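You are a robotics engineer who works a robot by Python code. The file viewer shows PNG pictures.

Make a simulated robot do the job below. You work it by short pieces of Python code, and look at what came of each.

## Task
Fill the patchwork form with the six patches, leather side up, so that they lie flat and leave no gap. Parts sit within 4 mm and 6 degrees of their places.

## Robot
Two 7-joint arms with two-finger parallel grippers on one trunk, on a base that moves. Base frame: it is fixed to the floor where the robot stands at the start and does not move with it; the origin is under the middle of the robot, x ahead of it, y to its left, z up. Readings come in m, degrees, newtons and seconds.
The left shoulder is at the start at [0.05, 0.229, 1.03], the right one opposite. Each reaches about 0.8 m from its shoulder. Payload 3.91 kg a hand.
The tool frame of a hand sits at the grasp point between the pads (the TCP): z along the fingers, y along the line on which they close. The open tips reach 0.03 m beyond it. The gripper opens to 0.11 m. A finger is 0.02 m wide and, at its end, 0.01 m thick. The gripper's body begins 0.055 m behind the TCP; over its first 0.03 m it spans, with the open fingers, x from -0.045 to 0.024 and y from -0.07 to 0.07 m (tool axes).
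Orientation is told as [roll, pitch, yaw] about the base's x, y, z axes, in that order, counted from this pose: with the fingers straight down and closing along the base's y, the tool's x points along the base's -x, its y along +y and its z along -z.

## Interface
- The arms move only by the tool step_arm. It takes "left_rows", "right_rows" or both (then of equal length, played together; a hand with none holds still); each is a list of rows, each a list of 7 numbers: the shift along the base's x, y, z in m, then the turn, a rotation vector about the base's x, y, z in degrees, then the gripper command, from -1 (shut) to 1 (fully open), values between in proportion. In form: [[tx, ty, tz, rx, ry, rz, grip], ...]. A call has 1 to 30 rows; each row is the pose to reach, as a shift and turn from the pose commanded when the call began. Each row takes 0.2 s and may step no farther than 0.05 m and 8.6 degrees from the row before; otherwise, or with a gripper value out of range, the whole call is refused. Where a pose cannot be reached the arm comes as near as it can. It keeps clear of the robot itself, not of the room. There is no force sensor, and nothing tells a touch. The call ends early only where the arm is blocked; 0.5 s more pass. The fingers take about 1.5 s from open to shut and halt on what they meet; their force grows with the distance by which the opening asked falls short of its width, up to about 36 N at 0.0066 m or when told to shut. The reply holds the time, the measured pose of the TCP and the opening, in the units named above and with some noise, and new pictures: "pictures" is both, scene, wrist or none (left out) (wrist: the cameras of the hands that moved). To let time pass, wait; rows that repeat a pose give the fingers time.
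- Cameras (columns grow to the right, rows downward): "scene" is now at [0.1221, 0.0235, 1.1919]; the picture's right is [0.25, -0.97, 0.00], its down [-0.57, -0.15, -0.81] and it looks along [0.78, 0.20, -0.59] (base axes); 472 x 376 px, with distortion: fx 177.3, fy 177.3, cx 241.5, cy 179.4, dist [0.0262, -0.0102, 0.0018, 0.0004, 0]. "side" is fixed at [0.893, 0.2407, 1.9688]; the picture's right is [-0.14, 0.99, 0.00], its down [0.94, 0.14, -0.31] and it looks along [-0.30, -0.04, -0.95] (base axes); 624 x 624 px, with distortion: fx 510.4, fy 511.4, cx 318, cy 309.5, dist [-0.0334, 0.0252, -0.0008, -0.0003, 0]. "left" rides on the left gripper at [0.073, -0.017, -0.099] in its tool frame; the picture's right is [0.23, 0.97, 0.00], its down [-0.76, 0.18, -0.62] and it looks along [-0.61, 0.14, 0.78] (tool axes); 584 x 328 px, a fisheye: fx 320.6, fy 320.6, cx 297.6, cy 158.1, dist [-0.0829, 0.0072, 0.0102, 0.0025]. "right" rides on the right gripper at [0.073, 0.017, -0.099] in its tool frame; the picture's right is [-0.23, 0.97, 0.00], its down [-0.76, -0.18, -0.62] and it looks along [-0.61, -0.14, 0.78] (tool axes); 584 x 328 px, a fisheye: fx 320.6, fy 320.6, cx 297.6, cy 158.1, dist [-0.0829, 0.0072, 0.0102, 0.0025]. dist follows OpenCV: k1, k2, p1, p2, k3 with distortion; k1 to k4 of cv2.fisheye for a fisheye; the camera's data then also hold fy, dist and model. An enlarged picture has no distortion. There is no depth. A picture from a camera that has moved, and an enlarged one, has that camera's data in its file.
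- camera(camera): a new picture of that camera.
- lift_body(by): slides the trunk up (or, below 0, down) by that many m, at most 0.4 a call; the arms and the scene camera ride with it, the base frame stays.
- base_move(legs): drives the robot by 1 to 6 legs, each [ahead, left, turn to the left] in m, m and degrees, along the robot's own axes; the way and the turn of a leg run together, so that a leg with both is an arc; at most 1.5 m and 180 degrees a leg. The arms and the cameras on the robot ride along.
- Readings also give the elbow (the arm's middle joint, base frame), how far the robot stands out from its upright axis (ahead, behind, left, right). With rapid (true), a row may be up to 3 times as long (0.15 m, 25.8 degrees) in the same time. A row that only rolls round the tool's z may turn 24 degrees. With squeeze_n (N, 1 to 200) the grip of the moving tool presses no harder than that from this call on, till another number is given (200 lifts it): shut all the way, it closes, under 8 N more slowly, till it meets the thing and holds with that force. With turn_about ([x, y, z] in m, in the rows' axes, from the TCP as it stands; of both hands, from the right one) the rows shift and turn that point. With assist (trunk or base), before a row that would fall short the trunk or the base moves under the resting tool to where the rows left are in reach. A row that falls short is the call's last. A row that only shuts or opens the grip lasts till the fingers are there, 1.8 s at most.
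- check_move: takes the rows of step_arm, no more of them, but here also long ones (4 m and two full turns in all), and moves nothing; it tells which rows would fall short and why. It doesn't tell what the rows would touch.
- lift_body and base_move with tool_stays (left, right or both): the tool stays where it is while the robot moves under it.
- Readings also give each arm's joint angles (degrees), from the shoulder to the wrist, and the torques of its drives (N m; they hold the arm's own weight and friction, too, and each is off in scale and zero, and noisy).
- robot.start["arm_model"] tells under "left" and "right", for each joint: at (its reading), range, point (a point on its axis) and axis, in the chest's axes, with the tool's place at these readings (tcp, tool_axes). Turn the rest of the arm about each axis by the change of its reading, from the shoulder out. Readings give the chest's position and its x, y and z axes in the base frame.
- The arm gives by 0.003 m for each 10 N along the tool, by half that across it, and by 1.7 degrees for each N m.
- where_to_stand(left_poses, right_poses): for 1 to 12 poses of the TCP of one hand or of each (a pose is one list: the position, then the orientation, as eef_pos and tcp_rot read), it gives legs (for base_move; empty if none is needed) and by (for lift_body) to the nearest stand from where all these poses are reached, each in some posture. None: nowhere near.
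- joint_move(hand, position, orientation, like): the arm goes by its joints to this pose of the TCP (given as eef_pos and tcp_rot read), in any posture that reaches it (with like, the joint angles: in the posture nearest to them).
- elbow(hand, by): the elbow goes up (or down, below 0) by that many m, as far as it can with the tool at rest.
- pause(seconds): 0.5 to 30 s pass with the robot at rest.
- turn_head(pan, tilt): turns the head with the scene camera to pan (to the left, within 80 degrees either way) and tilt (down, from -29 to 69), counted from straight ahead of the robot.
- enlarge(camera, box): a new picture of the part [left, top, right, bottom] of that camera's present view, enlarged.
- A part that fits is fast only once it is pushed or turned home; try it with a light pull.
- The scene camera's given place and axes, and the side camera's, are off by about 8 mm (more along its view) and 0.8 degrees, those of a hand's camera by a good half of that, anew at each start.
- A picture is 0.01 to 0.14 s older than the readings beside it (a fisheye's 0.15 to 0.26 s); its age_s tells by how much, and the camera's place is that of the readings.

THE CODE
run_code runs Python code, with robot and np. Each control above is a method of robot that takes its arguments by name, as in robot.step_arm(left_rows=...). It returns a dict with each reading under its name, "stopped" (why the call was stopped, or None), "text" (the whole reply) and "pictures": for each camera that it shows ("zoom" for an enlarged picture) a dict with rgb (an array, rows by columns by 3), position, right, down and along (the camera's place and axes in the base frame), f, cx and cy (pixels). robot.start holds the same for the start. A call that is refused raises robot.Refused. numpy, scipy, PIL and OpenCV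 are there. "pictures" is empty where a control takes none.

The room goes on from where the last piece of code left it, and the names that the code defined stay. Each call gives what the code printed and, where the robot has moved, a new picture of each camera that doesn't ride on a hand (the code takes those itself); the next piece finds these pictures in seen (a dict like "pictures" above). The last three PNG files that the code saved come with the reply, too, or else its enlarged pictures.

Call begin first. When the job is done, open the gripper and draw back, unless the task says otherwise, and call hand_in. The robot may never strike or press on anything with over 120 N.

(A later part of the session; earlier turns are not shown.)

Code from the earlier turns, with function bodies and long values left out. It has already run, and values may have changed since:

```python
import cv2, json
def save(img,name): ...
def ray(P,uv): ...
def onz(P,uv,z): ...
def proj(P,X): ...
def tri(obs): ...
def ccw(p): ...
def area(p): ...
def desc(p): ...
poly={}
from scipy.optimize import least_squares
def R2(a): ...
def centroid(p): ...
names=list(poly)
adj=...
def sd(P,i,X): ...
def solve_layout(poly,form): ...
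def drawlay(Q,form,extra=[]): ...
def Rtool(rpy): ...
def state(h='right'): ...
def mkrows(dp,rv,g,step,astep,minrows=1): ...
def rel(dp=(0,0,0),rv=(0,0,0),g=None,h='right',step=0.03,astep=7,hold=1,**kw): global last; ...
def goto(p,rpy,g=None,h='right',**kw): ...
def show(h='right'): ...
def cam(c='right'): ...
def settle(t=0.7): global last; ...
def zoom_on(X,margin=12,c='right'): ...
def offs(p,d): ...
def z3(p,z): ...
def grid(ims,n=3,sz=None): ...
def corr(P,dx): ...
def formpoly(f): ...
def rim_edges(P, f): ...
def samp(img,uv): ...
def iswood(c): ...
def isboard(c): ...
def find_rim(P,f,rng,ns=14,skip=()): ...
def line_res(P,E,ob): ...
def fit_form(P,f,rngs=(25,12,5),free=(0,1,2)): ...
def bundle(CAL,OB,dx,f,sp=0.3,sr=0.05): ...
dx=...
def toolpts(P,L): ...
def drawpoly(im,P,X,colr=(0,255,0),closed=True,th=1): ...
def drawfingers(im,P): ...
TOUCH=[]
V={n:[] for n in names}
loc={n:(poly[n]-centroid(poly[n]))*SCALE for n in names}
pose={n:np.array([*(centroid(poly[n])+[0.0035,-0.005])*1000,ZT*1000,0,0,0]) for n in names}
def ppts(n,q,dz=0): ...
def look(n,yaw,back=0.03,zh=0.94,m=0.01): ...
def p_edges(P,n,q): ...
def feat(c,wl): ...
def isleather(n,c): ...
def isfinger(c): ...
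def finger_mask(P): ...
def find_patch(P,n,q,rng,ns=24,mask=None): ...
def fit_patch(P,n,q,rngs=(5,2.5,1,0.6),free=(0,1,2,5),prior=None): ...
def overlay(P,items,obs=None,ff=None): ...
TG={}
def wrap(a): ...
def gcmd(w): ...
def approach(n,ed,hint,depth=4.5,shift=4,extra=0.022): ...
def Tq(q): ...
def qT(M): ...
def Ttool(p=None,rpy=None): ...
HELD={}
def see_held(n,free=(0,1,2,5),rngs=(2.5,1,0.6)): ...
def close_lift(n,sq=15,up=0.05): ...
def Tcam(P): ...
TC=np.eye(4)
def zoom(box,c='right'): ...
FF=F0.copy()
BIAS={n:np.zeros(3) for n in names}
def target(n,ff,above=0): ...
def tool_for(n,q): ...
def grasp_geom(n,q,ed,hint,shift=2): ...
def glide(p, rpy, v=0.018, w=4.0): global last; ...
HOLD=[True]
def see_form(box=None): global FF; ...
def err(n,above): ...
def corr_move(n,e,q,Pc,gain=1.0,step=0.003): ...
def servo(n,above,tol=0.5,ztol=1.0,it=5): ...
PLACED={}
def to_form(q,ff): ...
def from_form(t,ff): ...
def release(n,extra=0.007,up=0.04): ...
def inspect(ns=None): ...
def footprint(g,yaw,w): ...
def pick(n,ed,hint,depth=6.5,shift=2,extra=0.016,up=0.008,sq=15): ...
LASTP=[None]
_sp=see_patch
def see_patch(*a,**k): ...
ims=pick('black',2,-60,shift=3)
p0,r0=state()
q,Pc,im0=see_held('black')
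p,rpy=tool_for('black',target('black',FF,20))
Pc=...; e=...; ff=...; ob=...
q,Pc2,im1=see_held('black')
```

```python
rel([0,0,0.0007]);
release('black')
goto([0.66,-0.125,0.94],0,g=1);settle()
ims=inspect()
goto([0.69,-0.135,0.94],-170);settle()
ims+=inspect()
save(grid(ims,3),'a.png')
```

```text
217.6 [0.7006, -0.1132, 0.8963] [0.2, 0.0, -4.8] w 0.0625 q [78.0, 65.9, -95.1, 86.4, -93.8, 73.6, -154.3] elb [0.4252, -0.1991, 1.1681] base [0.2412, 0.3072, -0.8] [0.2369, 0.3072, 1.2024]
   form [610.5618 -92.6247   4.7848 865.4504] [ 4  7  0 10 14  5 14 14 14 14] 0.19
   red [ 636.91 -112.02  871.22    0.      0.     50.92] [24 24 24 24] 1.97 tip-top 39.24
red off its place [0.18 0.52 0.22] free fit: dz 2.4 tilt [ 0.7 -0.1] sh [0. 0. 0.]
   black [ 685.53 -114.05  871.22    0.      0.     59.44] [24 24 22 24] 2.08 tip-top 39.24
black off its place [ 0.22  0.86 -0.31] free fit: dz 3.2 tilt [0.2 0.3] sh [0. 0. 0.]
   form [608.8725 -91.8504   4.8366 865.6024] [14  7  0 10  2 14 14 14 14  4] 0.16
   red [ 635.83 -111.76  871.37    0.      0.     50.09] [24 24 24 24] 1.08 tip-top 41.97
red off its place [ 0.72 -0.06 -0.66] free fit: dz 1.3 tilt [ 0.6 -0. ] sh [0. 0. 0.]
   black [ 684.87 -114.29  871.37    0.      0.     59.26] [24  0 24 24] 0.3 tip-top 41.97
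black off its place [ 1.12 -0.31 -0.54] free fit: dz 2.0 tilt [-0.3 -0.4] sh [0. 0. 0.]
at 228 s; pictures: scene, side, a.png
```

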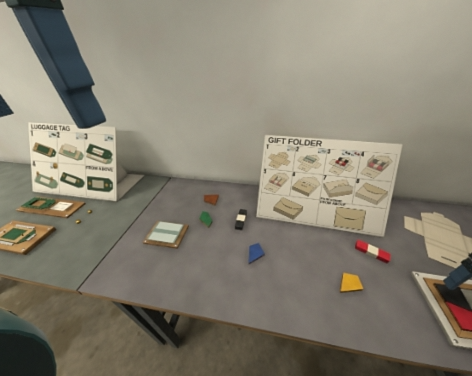

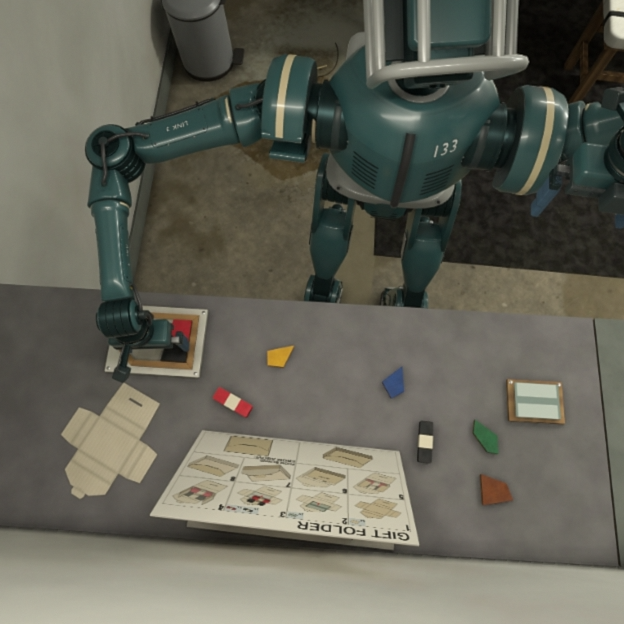

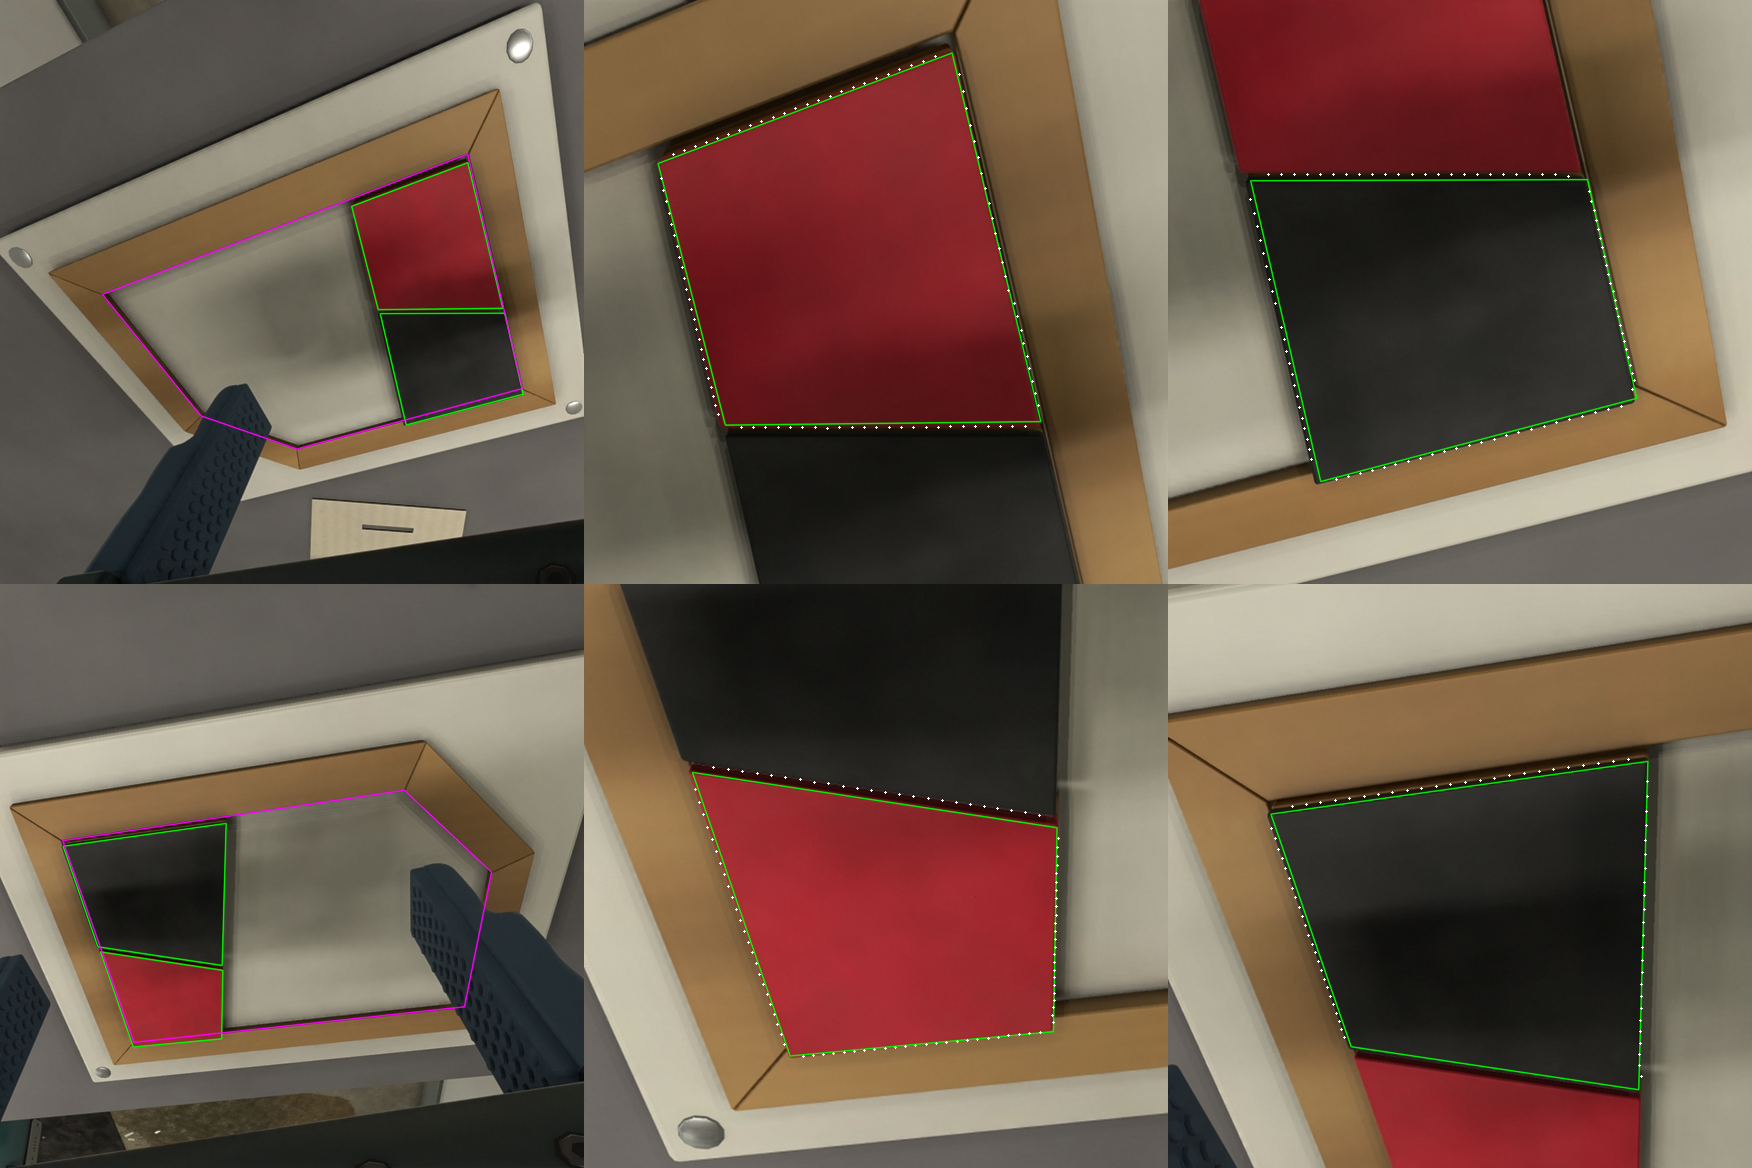

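```python
def tour(ns,poses):
    out=[]
    c=centroid(formpoly(FF))
    for yaw,back,zh,cc in poses:
        cc=c if cc is None else np.array(cc)
        p=cc-back*np.array([np.cos(np.radians(yaw)),np.sin(np.radians(yaw))])
        goto([*p,zh],yaw,g=1);settle()
        Pf=zoom_on(z3(offs(formpoly(FF),0.018),FF[7]/1000),margin=0)
        Ps={n:zoom_on(z3(offs(ppts(n,from_form(PLACED[n],FF))[:,:2],0.006),0.871)) for n in ns}
        out.append((Pf,Ps))
    return out
cc=[0.662,-0.135]
TOUR=tour(['red','black'],[(-260,0.04,0.95,cc),(-215,0.05,0.94,cc),(-170,0.05,0.94,cc),(-130,0.05,0.94,cc),(-85,0.04,0.95,cc),(-40,0.05,0.94,cc),(0,0.05,0.94,cc),(0,0.02,1.02,cc)])
show()
def joint(TOUR,ns,verbose=True):
    data=[]
    for Pf,Ps in TOUR:
        ff,ob,rr=fit_form(corr(Pf,dx),FF,(12,6,3),(0,1,2,7));d={'P':Pf,'ob':ob,'ps':{}}
        for n in ns:
            Pc=corr(Ps[n],dx);q,ob2,e=fit_patch(Pc,n,from_form(PLACED[n],ff),rngs=(2,1,0.6))
            E=p_edges(Pc,n,q);ob2=ob2[[not E[int(k)][3] for k in ob2[:,0]]]
            d['ps'][n]=(Ps[n],ob2)
        data.append(d)
    x0=list(FF);idx={}
    for n in ns:
        X=ppts(n,from_form(PLACED[n],FF))*1000;idx[n]=len(x0);x0+=list(X[:,:2].ravel())+[X[0,2],0,0]
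    k0=len(x0);x0+=[0]*(6*len(data)+6)
    def verts(x,n):
        m=len(loc[n]);i=idx[n];xy=x[i:i+2*m].reshape(m,2);z=x[i+2*m]+(xy-xy.mean(0))@x[i+2*m+1:i+2*m+3]/100
        return np.c_[xy,z]/1000
    def res(x):
        r=[];ddx=x[-6:]
        for i,d in enumerate(data):
            e=x[k0+6*i:k0+6*i+6];Pc=corr(d['P'],dx+ddx+e)
            r+=[line_res(Pc,rim_edges(Pc,x[:10]),d['ob'])/0.5,e/np.array([.55]*3+[.06]*3)]
            for n in ns:
                P2,ob=d['ps'][n];Pc=corr(P2,dx+ddx+e);X=verts(x,n)
                r.append(line_res(Pc,[(X[j],X[(j+1)%len(X)]) for j in range(len(X))],ob)/1.0)
        r.append(ddx/np.array([.5,.7,2,.05,.15,.2]))
        return np.concatenate(r)
    s=least_squares(res,np.array(x0,float),loss='cauchy',x_scale='jac')
    x=s.x;fj=x[:10];print('form',fj,'ddx',x[-6:],'mad',np.median(np.abs(s.fun)))
    outv={}
    for n in ns:
        X=verts(x,n)*1000;Lf=(X[:,:2]-fj[:2])@R2(-fj[2]).T;outv[n]=Lf
        print(n,'top over floor',np.round(X[:,2]-fj[7]+fj[8],2),'edges',desc(X[:,:2]/1000)[0],'model',desc(loc[n])[0],'scale %.4f'%np.sqrt(area(X[:,:2]/1000)/area(loc[n])))
        print('   in form',np.round(Lf,2).tolist())
    return s,fj,outv
sj,fj,outv=joint(TOUR,['red','black'])
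save(grid([t[0]['rgb'] for t in TOUR],4,400),'a.png')
```

```text
249.4 [0.6407, -0.1353, 1.0216] [-0.3, -0.1, -0.1] w 0.1102 q [76.4, 80.0, -73.7, 102.3, -91.9, 93.4, -158.5] elb [0.3549, -0.2255, 1.1942] base [0.2412, 0.3072, -0.8] [0.2376, 0.3086, 1.2065]
form [609.5254 -92.8736   4.8094  98.414  151.6148  33.9711  33.9211 863.8212   3.2381  13.7641] ddx [-0.0644 -0.0541 -0.4029  0.0034 -0.0536 -0.0335] mad 0.18685466288089714
red top over floor [8.43 8.37 8.55 8.62] edges [53.5 41.5 38.3 50.1] model [52.3 41.  37.8 49.1] scale 1.0179
   in form [[54.92, -0.93], [1.44, -0.64], [1.35, -42.18], [39.17, -48.51]]
black top over floor [8.23 8.39 8.53 8.33] edges [42.4 50.3 58.5 57.4] model [40.7 49.5 56.9 56.1] scale 1.0266
   in form [[98.31, -0.74], [55.95, -0.56], [40.18, -48.27], [97.86, -58.18]]
at 249 s; pictures: scene, side, a.png
```

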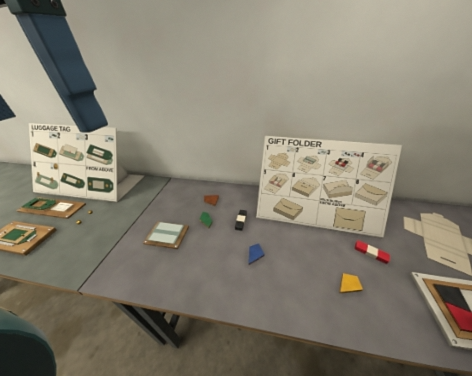

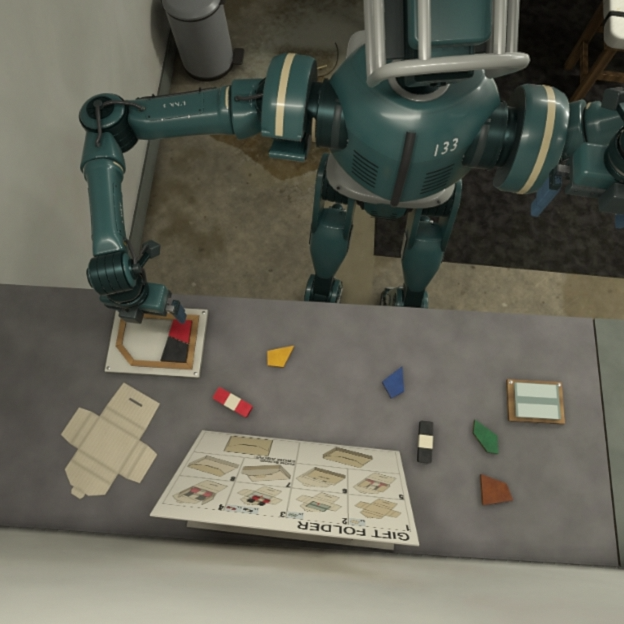

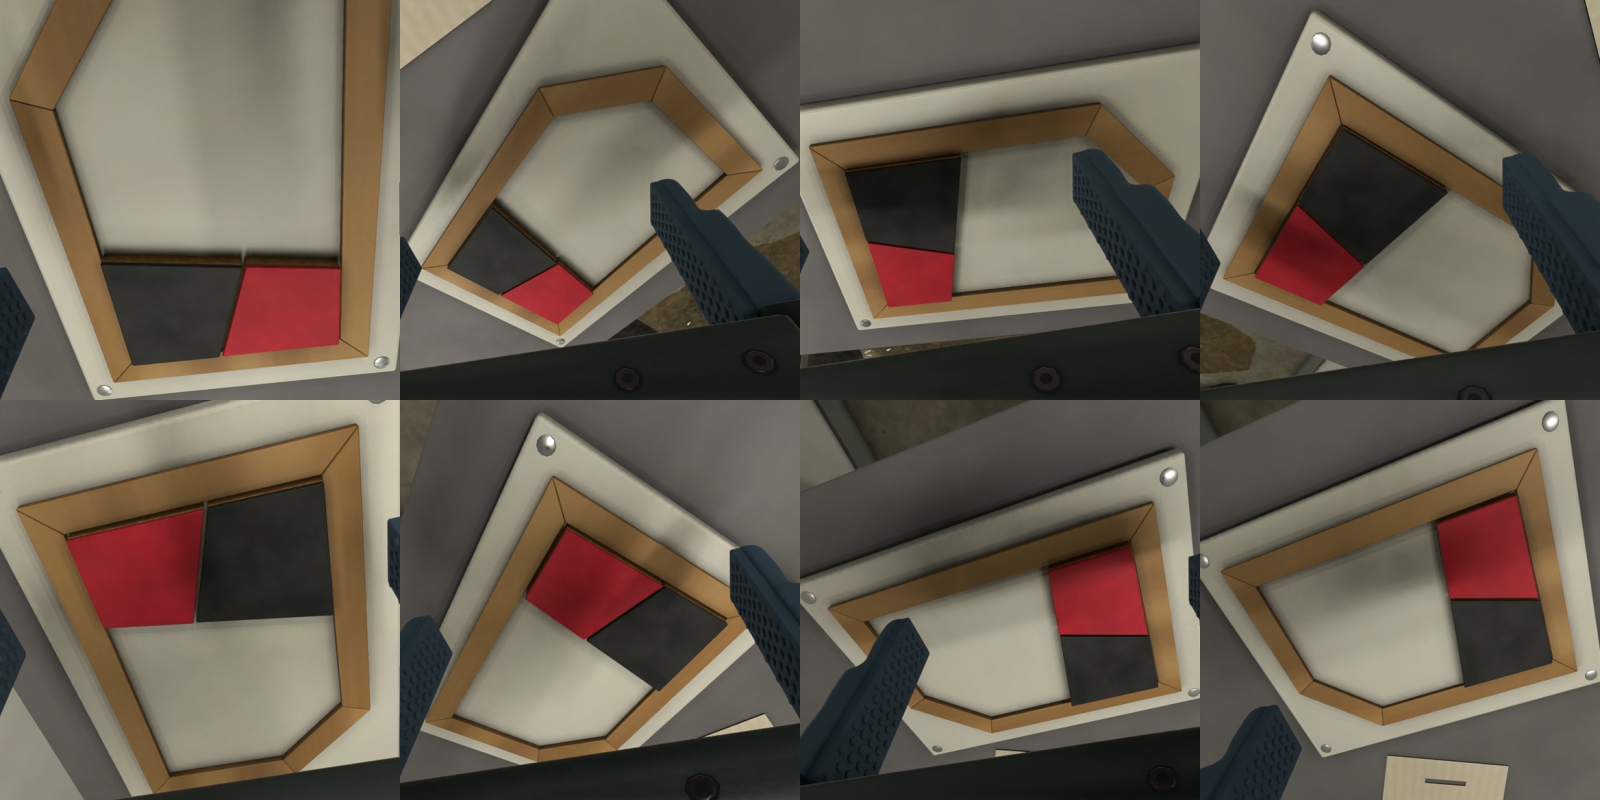

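```python
dx_old=dx.copy();dx=dx+sj.x[-6:];FF=fj.copy();F0=fj.copy();TH=0.0084
# tip offset from the touch pictures
for P in TOUCH[-3:]:
    M=Tcam(P)@np.linalg.inv(TC);ff,ob,rr=fit_form(corr(P,dx),FF,(10,4),(0,1,2,7));print('tip over floor at touch',M[2,3]*1000-30-(ff[7]-ff[8]))
loc0={n:loc[n].copy() for n in names}
def solve2(locs,form,prior,ps=0.004):
    x0=[]
    for n in names:
        q=from_form(TG[n],F0);x0+=[q[0]/1000,q[1]/1000,q[5],prior[n][0]]
    x0+=[0.00075]
    def place(x): return {n:x[4*i+3]*locs[n]@R2(x[4*i+2]).T+x[4*i:4*i+2] for i,n in enumerate(names)}
    def res(x):
        Q=place(x);r=[]
        for a,i,b,j in adj:
            E=Q[a][[i,(i+1)%len(Q[a])]]
            r+=list(-sd(form,j,E)-x[-1]) if b=='F' else list(sd(Q[b],j,E)-2*x[-1])
        return np.r_[np.array(r)*1000/0.2,[(x[4*i+3]-prior[n][0])/prior[n][1] for i,n in enumerate(names)]]
    s=least_squares(res,x0,x_scale='jac');return place(s.x),s
prior={n:(1.018,0.01) for n in names};prior['red']=(1.018,0.003);prior['black']=(1.021,0.003)
Q,s2=solve2(loc0,formpoly(F0),prior);print('inset',s2.x[-1]*1000,'max res',np.abs(s2.fun[:-6]).max()*0.2)
for i,n in enumerate(names):
    loc[n]=loc0[n]*s2.x[4*i+3]
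    TG[n]=np.r_[R2(-F0[2])@(s2.x[4*i:4*i+2]*1000-F0[:2]),s2.x[4*i+2]-F0[2]];print(n,round(s2.x[4*i+3],4),TG[n])
for n in ('yellow','black','red'):
    for P in V[n]:
        M=Tcam(P)@np.linalg.inv(TC);P['tcp']=M[:3,3]
        q0=pose[n].copy() if n!='black' else np.array([704.5,236.4,860,0,0,0.1])
        print(n,fit_patch(corr(P,dx),n,q0)[0])
for Pf,Ps in TOUR:
    ff,ob,rr=fit_form(corr(Pf,dx),FF,(12,6,3),(0,1,2,7))
    o=[]
    for n in ('red','black'):
        q0=from_form(PLACED[n],ff);q=fit_patch(corr(Ps[n],dx),n,q0,rngs=(2,1,0.6))[0];o+=[*(to_form(q,ff)-TG[n]),q[2]-q0[2]]
    print(np.round(o,2))
```

```text
tip over floor at touch 0.5604535305005811
tip over floor at touch 0.55470184254591
tip over floor at touch 0.5690936549008256
inset 0.7546911600003118 max res 0.34789515465188114
yellow 1.0193 [ 71.787  -78.4879  79.4227]
black 1.0203 [ 73.2756 -28.5424  54.9217]
blue 1.0164 [  24.307  -125.9402 -125.7777]
red 1.0197 [ 24.4568 -22.0336  45.8959]
green 1.0136 [  68.9294 -122.6186    3.1622]
brown 1.0139 [ 24.0968 -74.0692 164.3687]
yellow [660.1274 111.3196 855.1619   0.       0.       0.3199]
yellow [659.9385 110.7984 857.7896   0.       0.       0.0115]
yellow [662.0834 112.7755 855.947    0.       0.       0.0263]
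yellow [662.6421 112.2987 856.7199   0.       0.       0.1523]
black [704.4218 235.0457 857.7153   0.       0.       0.2302]
black [706.2114 234.8174 858.3052   0.       0.       0.1325]
black [705.5989 235.9714 856.6605   0.       0.       0.0839]
black [704.5 236.4 860.    0.    0.    0.1]
red [626.8927 475.2992 856.7761   0.       0.       0.0484]
[ 0.43  0.63 -0.24 -0.79  0.26 -0.25 -0.4   0.3 ]
[-0.1   0.6  -0.37 -0.76 -0.29  0.14 -0.45 -0.22]
[ 0.08  0.11 -0.45 -0.32  0.46 -0.13 -0.55  0.1 ]
[-0.85 -0.53 -0.41 -1.41 -0.22 -0.91 -0.6  -1.84]
[ 0.28 -0.47 -0.27 -0.7   0.48 -0.2  -0.47 -0.19]
[ 1.01 -0.41 -0.34 -0.76  0.55 -0.19 -0.52 -0.19]
[ 0.81  0.09 -0.52  0.02  0.76 -0.07 -0.39 -0.1 ]
[ 0.82  0.06 -0.21 -0.62  0.43  0.02 -0.46  0.05]
at 249 s; pictures: none, as the robot has not moved
```

```python
ZT=0.857
for n in ('green','brown','blue','yellow'): pose[n][2]=857
PLACED['red']=TG['red']+[0.4,0.1,-0.35];PLACED['black']=TG['black']+[0.35,-0.1,-0.47]
goto([0.62,0.12,1.02],-90,g=0.3)
last=robot.base_move(legs=[[0.0,0.30,6]]);settle();show()
print(last['stands out'],last['stopped'])
pose['green'][:2]=centroid(poly['green'])*1000+[2,-10]
pose['brown'][:2]=centroid(poly['brown'])*1000+[2,-10]
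ims=[]
for yaw in (-90,-138):
    P=look('green',yaw,m=0.015);Pc=corr(P,dx);q,ob,e=fit_patch(Pc,'green',pose['green'],rngs=(8,4,2,1,0.6));print(q,e);pose['green']=q;ims.append(overlay(Pc,[('green',q)],[ob]))
save(grid(ims,2),'a.png')
```

```text
256.5 [0.6256, 0.466, 1.0173] [0.2, -0.2, -83.9] w 0.071 q [76.6, 49.8, -74.5, 120.4, -95.0, 98.8, -21.3] elb [0.5265, 0.1862, 1.1621] base [0.2244, 0.6123, 5.7] [0.2233, 0.6121, 1.2089]
[0.441, 0.295, 0.531, 0.518] None
259.4 [0.7727, 0.6038, 0.9406] [0.1, 0.1, -89.8] w 0.071 q [75.6, 14.4, -80.6, 67.8, -105.0, 89.7, -32.3] elb [0.5981, 0.3603, 1.1333] base [0.2244, 0.6123, 5.7] [0.2233, 0.6121, 1.2089]
[768.4729 576.1528 856.3608   0.       0.      -0.1207] 0.192410225027853
261.9 [0.7885, 0.5978, 0.9393] [-0.2, 0.1, -138.2] w 0.071 q [74.6, 13.1, -77.7, 63.0, -107.2, 90.7, 12.0] elb [0.5977, 0.3676, 1.1322] base [0.2244, 0.6123, 5.7] [0.2233, 0.6121, 1.2089]
[769.0275 577.5691 858.3551   0.       0.       0.0769] 0.23791777634134448
at 262 s; pictures: scene, side, a.png
```

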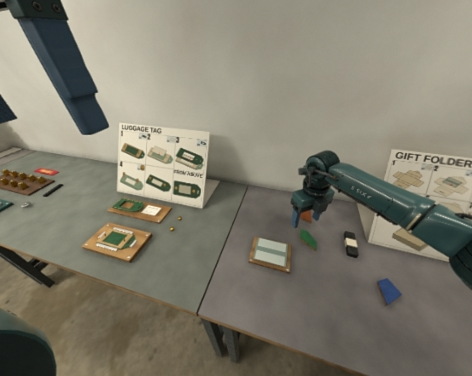

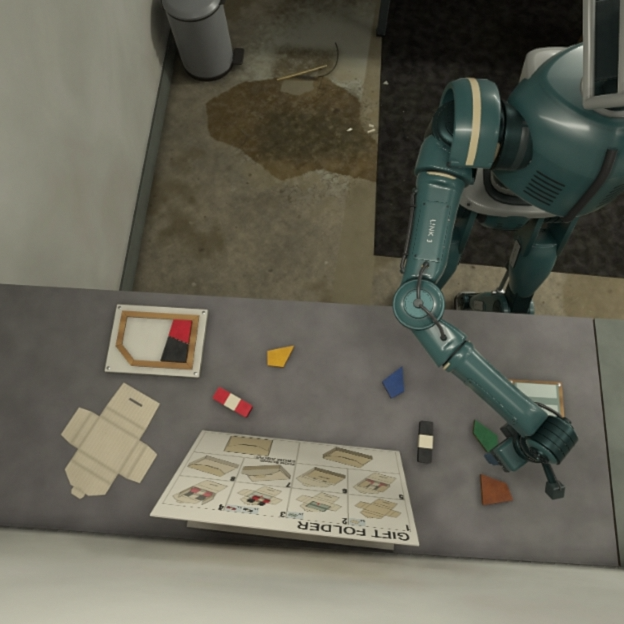

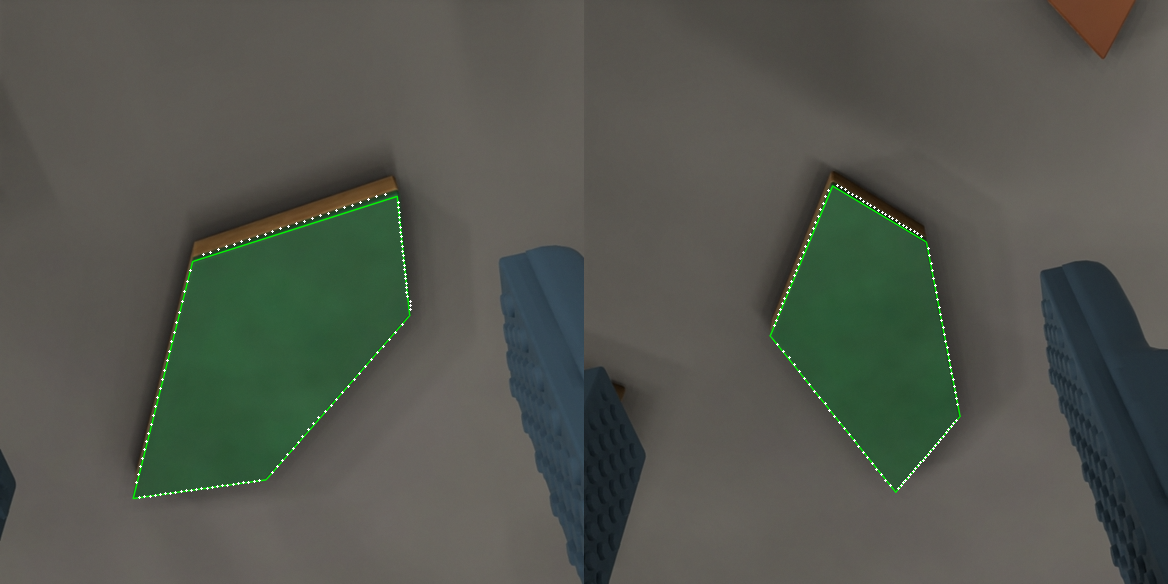

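```python
pose['green'][:3]=[768.8,576.8,857]
ims=pick('green',0,-138,depth=4.9,shift=2)
save(grid(ims,3),'a.png')
```

```text
grasp [0.7725 0.5841] -138.2554539944126 0.03948291029717298
   green [769.62 576.91 859.01   0.     0.     0.09] [24 24 24 24 24] 0.14 tip-top 8.81
266.4 [0.7726, 0.5838, 0.8835] [0.0, -0.1, -138.2] w 0.0558 q [69.2, 15.7, -80.0, 65.7, -109.8, 85.5, 12.8] elb [0.5843, 0.3545, 1.1009] base [0.2244, 0.6123, 5.7] [0.2233, 0.6121, 1.2089]
   green [770.03 578.06 857.69   0.     0.     0.06] [24 24 24 24 24] 0.24 tip-top -5.03
left to go [-0.0478  0.2623] -0.07470230937315137
269.2 [0.7723, 0.5839, 0.8837] [0.0, 0.2, -138.2] w 0.0385 q [69.2, 16.0, -80.1, 66.3, -110.0, 85.3, 13.2] elb [0.5848, 0.3506, 1.1041] base [0.2244, 0.6123, 5.7] [0.2233, 0.6121, 1.2089]
   green [769.   576.46 859.28   0.2   -0.22   0.02] [ 1 24 21 20 21] 0.22 tip-top -5.18
   in hand [-7.4548  2.7688 24.7853] yaw 138.30104921698046 w 0.0385
270.5 [0.7735, 0.5844, 0.8916] [0.0, 0.2, -138.2] w 0.0385 q [69.8, 16.3, -79.8, 67.1, -109.6, 86.1, 13.5] elb [0.5857, 0.347, 1.1071] base [0.2244, 0.6123, 5.7] [0.2233, 0.6121, 1.2089]
   green [769.96 577.36 866.07   0.19  -0.11   0.07] [ 1 24 21 20 20] 0.21 tip-top -5.02
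   in hand [-7.5216  2.7562 24.9359] yaw 138.29698951057986 w 0.0385
   with tilt [769.6221 577.2592 865.394   -0.4414   0.2719   0.1278]
at 271 s; pictures: scene, side, a.png
```

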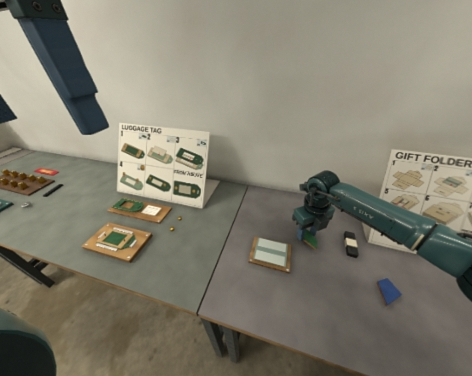

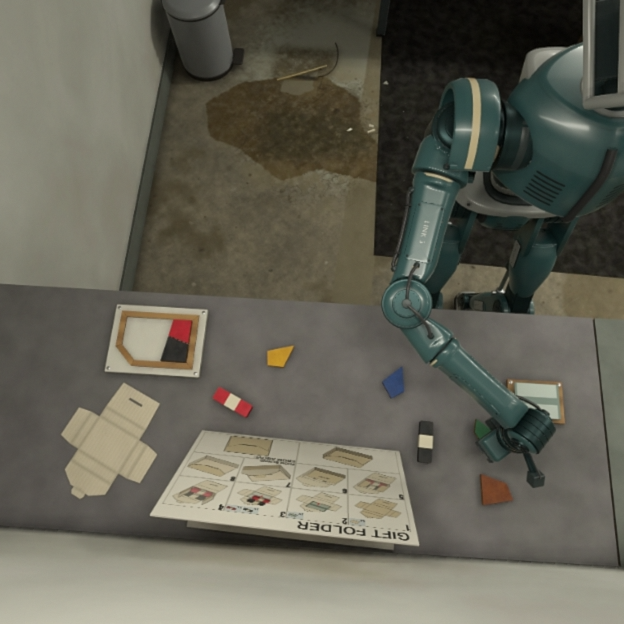

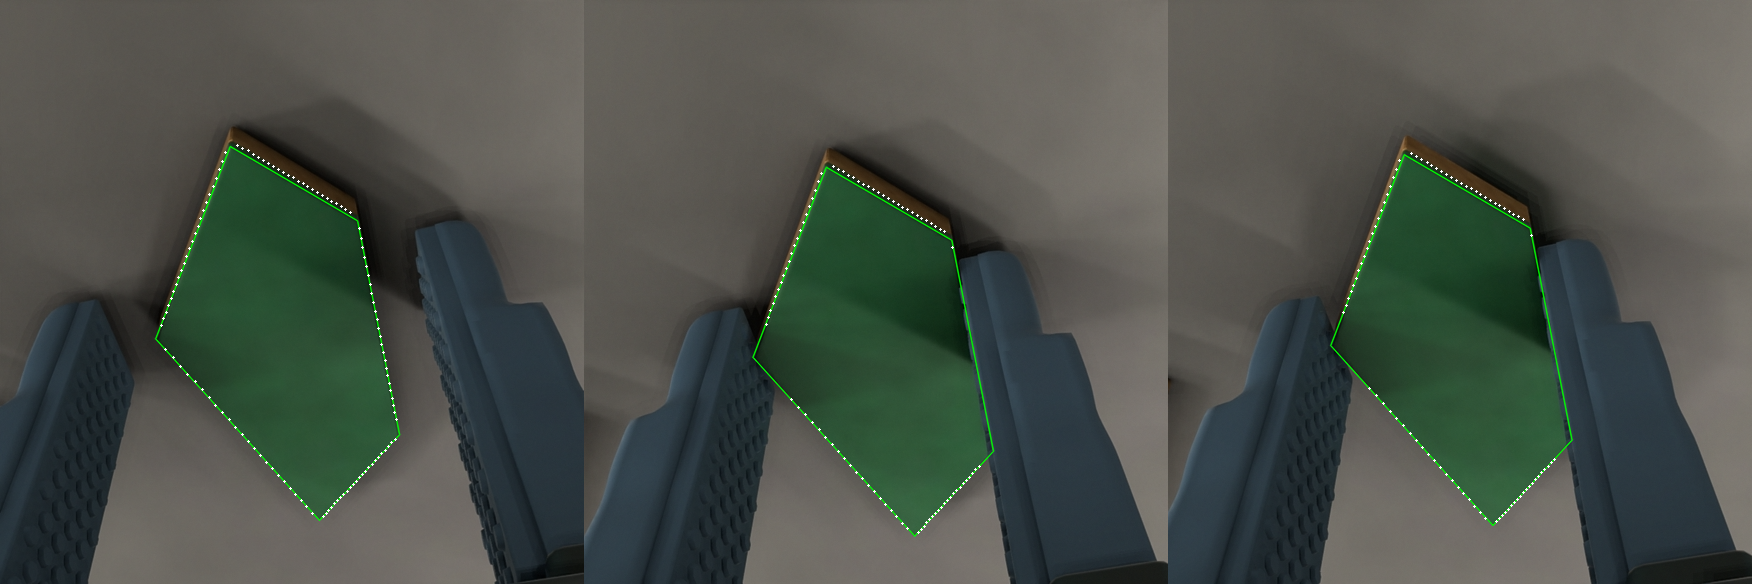

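```python
def base_to(x,y,h,**kw):
    global last
    bx,by,bh=last['robot x, y, heading'];d=R2(-bh)@np.array([x-bx,y-by])
    # straight leg first, then the turn
    legs=[[float(d[0]),float(d[1]),0.0]]
    if abs(h-bh)>1.5: legs.append([0,0,float(h-bh)])
    last=robot.base_move(legs=legs,**kw);print('base',last['robot x, y, heading'],last['stopped']);settle();show()
p0,r0=state()
glide([p0[0]-0.01,p0[1]-0.01,0.919],r0[2])
glide([0.69,0.50,0.919],-135)
glide([0.68,0.24,0.919],-132);settle();show()
q,Pc,im0=see_held('green')
base_to(0.238,0.27,0,tool_stays='right')
q,Pc,im1=see_held('green')
save(grid([im0,im1],2),'a.png')
```

```text
279.6 [0.6812, 0.238, 0.9191] [0.3, -0.4, -132.6] w 0.0385 q [61.5, 74.1, -73.8, 99.5, -99.8, 80.4, -16.8] elb [0.4172, 0.11, 1.1624] base [0.2244, 0.6123, 5.7] [0.2233, 0.6121, 1.2089]
   green [678.5  229.78 892.67  -0.56   0.19   5.73] [ 1 24 21 20 21] 0.23 tip-top -4.84
   in hand [-7.6654  2.6914 25.2049] yaw 138.26893804383224 w 0.0385
base [0.2359, 0.2811, 0.1] None
288.7 [0.6815, 0.2396, 0.9189] [0.1, 0.2, -132.1] w 0.0385 q [68.1, 20.1, -80.0, 93.2, -110.6, 92.9, 23.1] elb [0.5624, -0.0396, 1.0993] base [0.2359, 0.2811, 0.2] [0.2367, 0.2778, 1.2081]
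   green [679.57 232.58 892.88  -0.16  -0.02   6.2 ] [ 1 24 21 20 20] 0.24 tip-top -4.82
   in hand [-7.6233  2.7    25.1616] yaw 138.27453597396294 w 0.0385
at 289 s; pictures: scene, side, a.png
```

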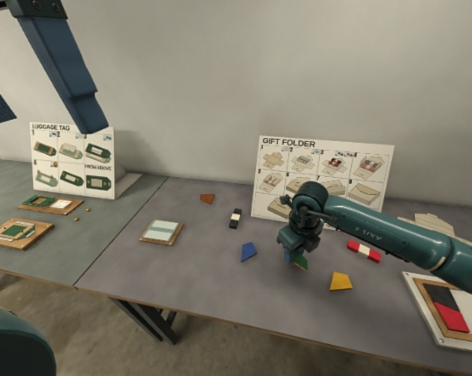

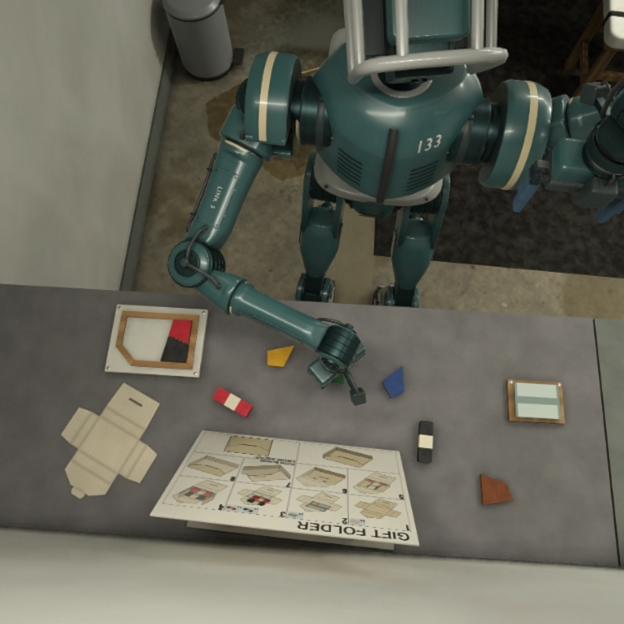

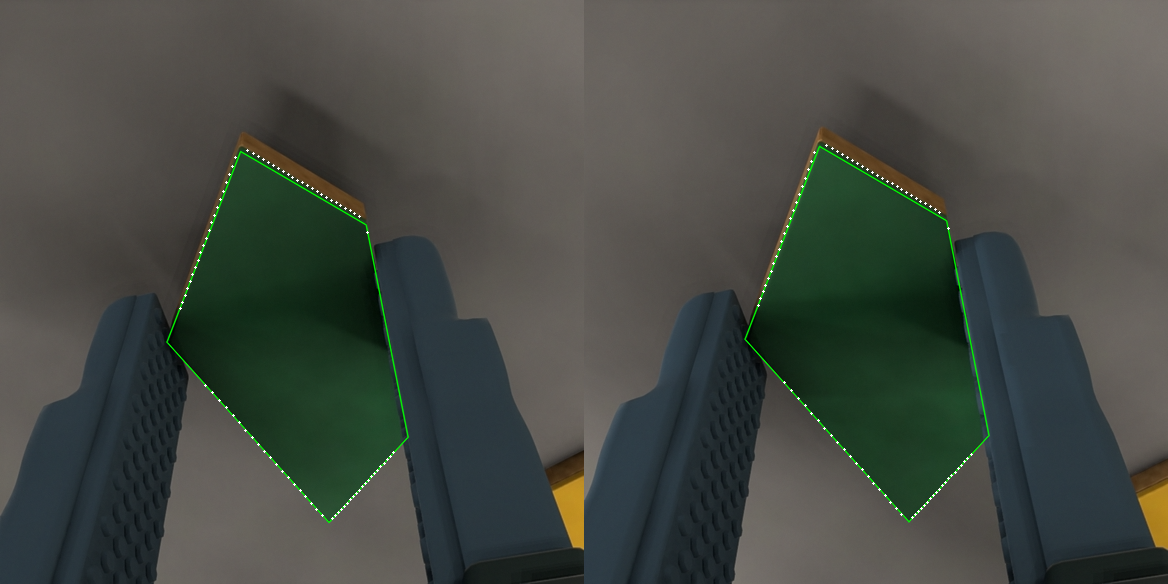

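```python
CUR=[None]
def occl_mask(Pc,ff):
    M=finger_mask(Pc)
    qs=[(n,from_form(PLACED[n],ff)) for n in PLACED if n!=CUR[0]]
    if CUR[0]: qs.append((CUR[0],qT(Ttool(Pc['tcp'],Pc['rpy'])@HELD[CUR[0]])))
    for n,q in qs:
        X=np.vstack([ppts(n,q),ppts(n,q,-TH)]);cv2.fillConvexPoly(M,cv2.convexHull(np.round(proj(Pc,X)).astype(np.int32)),1)
    return cv2.dilate(M,np.ones((11,11),np.uint8))
def see_form(box=None):
    P=zoom_on(z3(offs(formpoly(FF),0.018),FF[7]/1000),margin=0) if box is None else zoom(box)
    Pc=corr(P,dx);ff=FF.copy();free=[0,1,2,7]
    for rg in (12,6,3):
        ob=find_rim(Pc,ff,rg,ns=24);M=occl_mask(Pc,ff)
        ob=ob[M[np.clip(ob[:,2].astype(int),0,583),np.clip(ob[:,1].astype(int),0,583)]==0]
        def res(x):
            g=ff.copy();g[free]=x;return line_res(Pc,rim_edges(Pc,g),ob)
        s=least_squares(res,ff[free],loss='soft_l1' if rg>3 else 'cauchy',f_scale=0.5);ff[free]=s.x
    print('   form',ff[[0,1,2,7]],np.bincount(ob[:,0].astype(int),minlength=10),round(s.fun.std(),2))
    return ff,Pc,ob
CUR[0]='green'
BIAS['green']=np.array([0.0,0.0,0])
p,rpy=tool_for('green',target('green',FF,22));print(p,rpy)
glide([0.68,0.0,0.919],rpy[2]);glide([p[0],p[1],0.919],rpy[2]);settle();show()
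q,Pc,im1=see_held('green');print(fit_patch(Pc,'green',q,rngs=(1,0.6),free=range(6))[0])
e,q,ff,Pc,ob=servo('green',6,tol=0.45)
q,Pc2,im1=see_held('green')
save(grid([im1,overlay(Pc,[('green',target('green',ff))],[ob],ff)],2),'a.png')
```

```text
[ 0.6913 -0.2018  0.9162] [  -0.0647    0.281  -130.3034]
297.8 [0.6914, -0.2007, 0.919] [0.5, 0.1, -130.2] w 0.0385 q [62.2, 71.1, -71.5, 82.8, -97.9, 80.7, -38.7] elb [0.3924, -0.2368, 1.1575] base [0.2359, 0.2811, 0.2] [0.2367, 0.2778, 1.2081]
   green [ 690.05 -208.15  894.36   -0.5    -0.31    8.11] [ 1 24 21 20 21] 0.21 tip-top -4.62
   in hand [-7.7477  2.6498 25.3767] yaw 138.29421395446434 w 0.0385
[ 689.8183 -208.2805  893.8469   -0.7937    0.0741    8.1761]
   form [609.7648 -91.5321   4.7913 865.4438] [ 0 11  0  8  4  7 21 23 15  5] 0.45
   err [ -1.35   0.18 -17.75  -0.16] bottom over floor 23.8 tilt [-0.5  -0.31] tq [8.89, 4.59, 5.16, -0.48] w 0.0385
   form [608.5031 -92.62     4.7257 865.3789] [ 0  7  0  8  8  3 22 24 15 16] 0.26
   err [-1.32  0.2   0.89  0.29] bottom over floor 5.1 tilt [-0.58 -0.2 ] tq [9.15, 4.99, 5.08, -0.43] w 0.0385
   form [608.331  -91.5391   4.7884 863.746 ] [ 0  8  0  8  7  7 22 23 15 16] 0.38
   err [ 0.41 -0.1  -0.57 -0.14] bottom over floor 6.6 tilt [-0.48 -0.28] tq [8.78, 4.6, 5.06, -0.5] w 0.0385
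   green [ 686.68 -207.94  875.16   -0.65   -0.19    8.08] [ 1 24 21 20 21] 0.2 tip-top -4.3
   in hand [-7.9046  2.5563 25.6915] yaw 138.28851579523825 w 0.0385
at 301 s; pictures: scene, side, a.png
```

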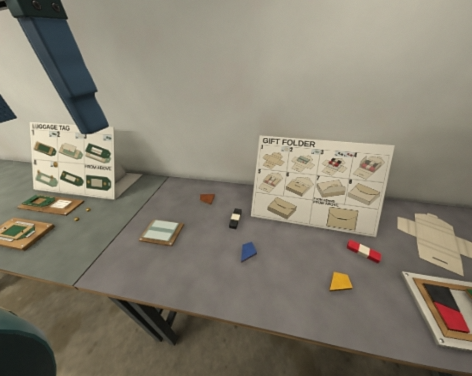

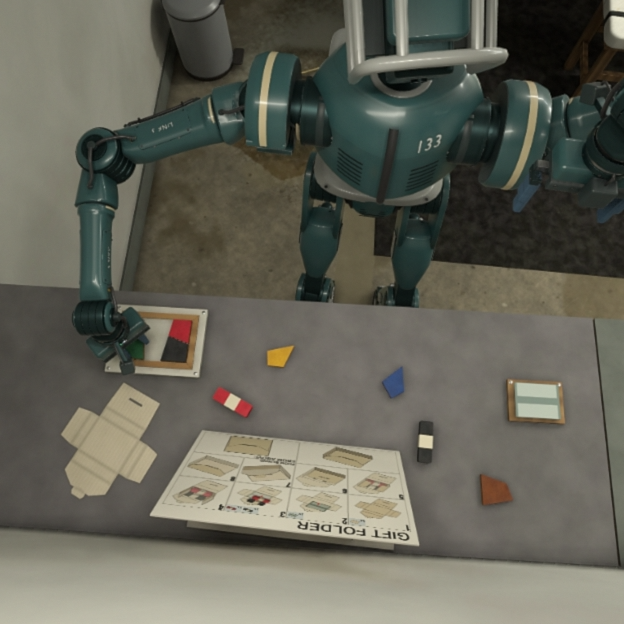

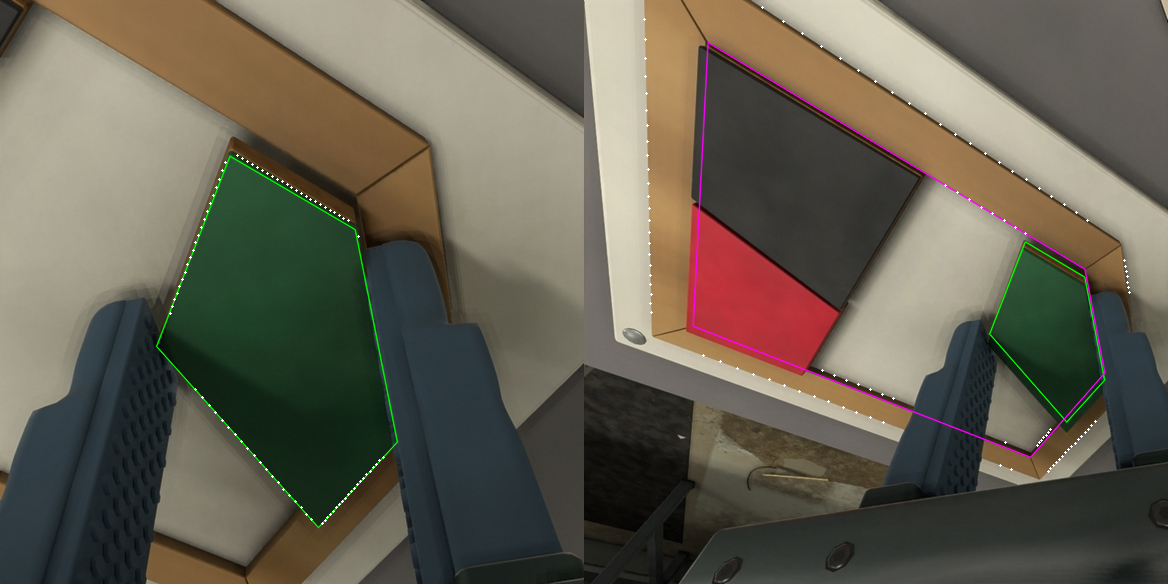

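```python
def tq():
    v=[]
    for i in range(3): settle(0.5);v.append(last['right_joint torques'][:4])
    return np.mean(v,0)
def lower_to_touch(n,first,floor_min,step=1.0,thr=0.55):
    t0=tq();rel([0,0,-first/1000],step=0.0015)
    for i in range(7):
        t=tq();e,q,ff,Pc,ob=err(n,0);d=(t0[0]-t[0]+1.4*(t0[2]-t[2]))/2
        print('   torque drop %.2f'%d)
        if d>thr or -e[2]<floor_min: break
        rel([0,0,-step/1000])
    return e,q,ff,Pc,ob
e,q,ff,Pc,ob=lower_to_touch('green',4.2,-0.3)
q,Pc2,im1=see_held('green');print(fit_patch(Pc2,'green',q,rngs=(1,0.6),free=range(6))[0])
save(grid([im1,overlay(Pc,[('green',target('green',ff))],[ob],ff)],2),'a.png')
```

```text
form [608.5416 -92.1525   4.7443 864.5019] [ 0  7  0  8  7  6 22 23 15 15] 0.31
   err [ 0.5  -0.01 -0.99 -0.15] bottom over floor 1.0 tilt [-0.71 -0.16] tq [8.84, 4.89, 5.09, -0.45] w 0.0385
   torque drop 0.03
   form [608.5586 -92.1654   4.7281 864.524 ] [ 0  7  0  8  7  6 22 23 15 15] 0.31
   err [ 0.5  -0.04 -0.98 -0.16] bottom over floor 1.0 tilt [-0.71 -0.16] tq [8.86, 4.77, 5.04, -0.52] w 0.0385
   torque drop 0.03
   form [609.4168 -91.9624   4.7767 863.8518] [ 0  7  0  8  8  4 22 23 15 15] 0.36
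   err [-0.34 -0.01 -0.29 -0.12] bottom over floor 0.3 tilt [-0.69 -0.2 ] tq [8.66, 4.34, 5.0, -0.25] w 0.0385
   torque drop 0.17
   form [609.3637 -91.9724   4.778  863.8369] [ 0  7  0  8  8  4 22 23 15 15] 0.35
   err [-0.35  0.   -0.27 -0.13] bottom over floor 0.3 tilt [-0.74 -0.27] tq [7.8, 4.38, 4.35, -0.46] w 0.0385
   torque drop 1.01
   green [ 688.52 -208.47  869.11   -0.88   -0.19    8.07] [ 1 24 21 20 21] 0.24 tip-top -4.14
   in hand [-8.0031  2.5033 25.8553] yaw 138.2947349064392 w 0.0385
[ 688.3564 -208.6028  868.7245   -0.6924    0.5161    8.1608]
at 311 s; pictures: scene, side, a.png
```

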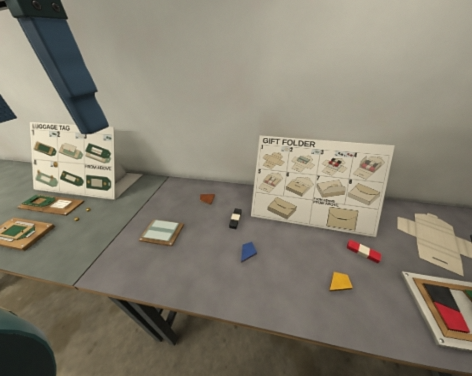

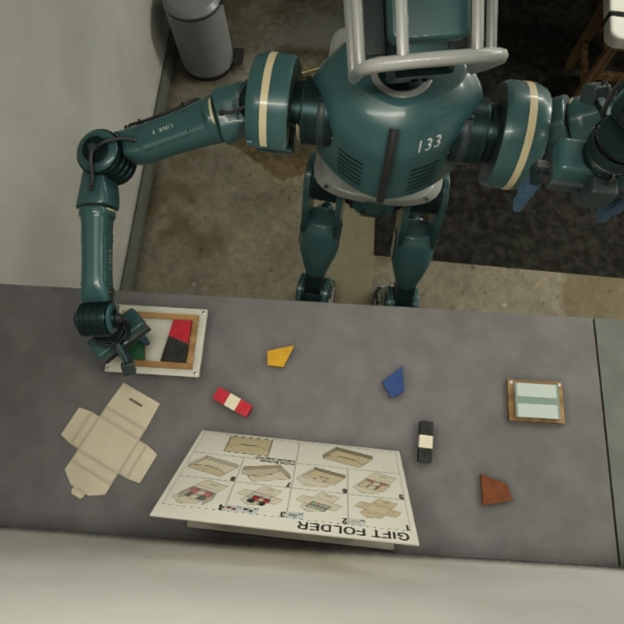

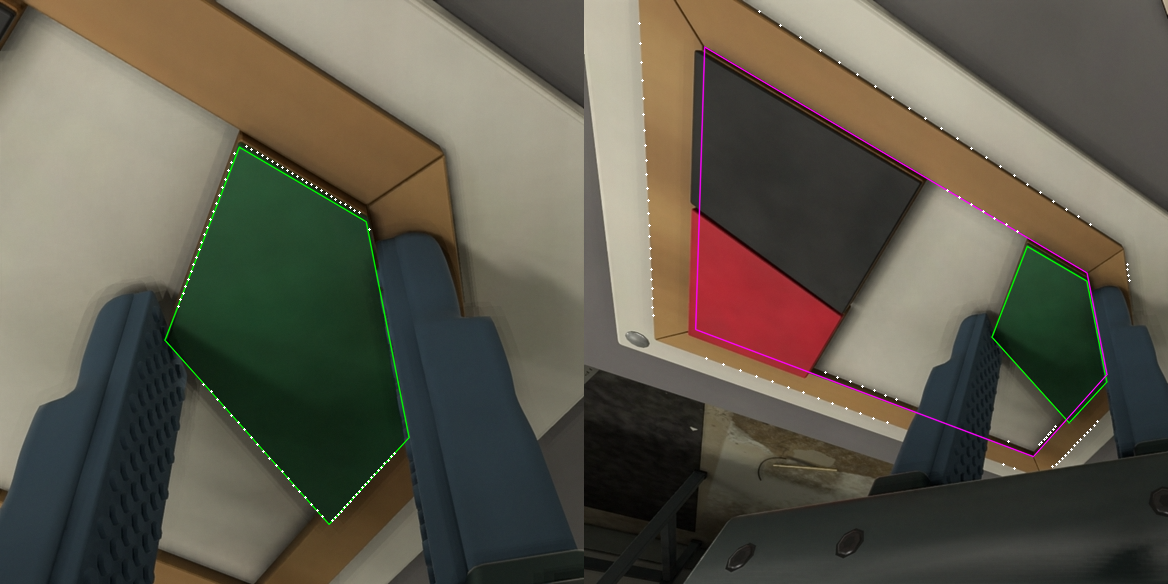

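```python
def inspect(ns=None,freez=False):
    ff,Pc,ob=see_form();ims=[];items=[]
    for n in ns or PLACED:
        q0=from_form(PLACED[n],ff)
        q,P2,im=see_patch(n,q0,rngs=(2,1,0.6),m=0.006,free=(0,1,5))
        q6=fit_patch(P2,n,q,rngs=(0.8,0.6),free=range(6))[0]
        PLACED[n]=to_form(q,ff);d=PLACED[n]-TG[n];d[2]=wrap(d[2])
        print(n,'off its place',np.round(d,2),'free fit: dz %.1f tilt'%(q6[2]-q0[2]),np.round(q6[3:5],1));ims.append(im);items.append((n,q))
    return [overlay(Pc,items,None,ff)]+ims
rel([0,0,0.0006]);release('green');CUR[0]=None
goto([0.68,-0.18,0.945],-130,g=1);settle()
ims=inspect(['green'])
goto([0.64,-0.18,0.945],-10,g=1);settle()
ims+=inspect(['green'])
save(grid(ims,2),'a.png')
goto([0.64,0.10,0.97],-40,g=0.3)
ims=[]
for yaw in (-10,-55):
    P=look('blue',yaw,m=0.015);Pc=corr(P,dx);q,ob,e=fit_patch(Pc,'blue',pose['blue'],rngs=(8,4,2,1,0.6));print(q,e);pose['blue']=q;ims.append(overlay(Pc,[('blue',q)],[ob]))
save(grid(ims,2),'b.png')
```

```text
313.7 [0.689, -0.2001, 0.8951] [0.6, 0.1, -130.3] w 0.0455 q [59.8, 70.3, -72.3, 81.6, -98.7, 77.5, -38.8] elb [0.398, -0.2329, 1.1525] base [0.2359, 0.2811, 0.2] [0.2364, 0.278, 1.2081]
   form [607.9221 -91.8215   4.8187 865.4478] [ 0  8  0 18 11 24 20 22 20 24] 0.17
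   green [ 687.26 -207.84  870.61    0.      0.      7.81] [24 24 24 24 24] 0.26 tip-top 46.81
green off its place [ 0.38  0.34 -0.17] free fit: dz 0.0 tilt [0.4 0.1]
   form [610.7075 -93.255    4.7325 864.8641] [ 0  7  0 14  8 24 15 22 24 24] 0.15
   green [ 690.13 -209.35  870.03    0.      0.      7.65] [24 24 24 24 24] 0.23 tip-top 43.92
green off its place [ 0.64  0.37 -0.25] free fit: dz -0.1 tilt [0.8 0. ]
329.3 [0.6557, 0.3834, 0.9415] [0.2, 0.0, -9.9] w 0.0714 q [73.9, -3.8, -84.2, 77.0, -107.3, 92.6, -90.2] elb [0.5853, 0.0923, 1.1239] base [0.2359, 0.2811, 0.2] [0.2374, 0.2782, 1.2068]
[682.1027 373.4824 857.0849   0.       0.       0.1262] 0.3435244387145433
331.9 [0.6626, 0.399, 0.9381] [-0.1, 0.0, -54.8] w 0.0714 q [72.1, -7.6, -81.9, 71.2, -110.3, 94.0, -48.1] elb [0.5792, 0.1117, 1.113] base [0.2359, 0.2811, 0.2] [0.2374, 0.2782, 1.2068]
[682.9534 371.4356 858.2207   0.       0.       0.1705] 0.1616197493148146
at 332 s; pictures: scene, side, a.png, b.png
```

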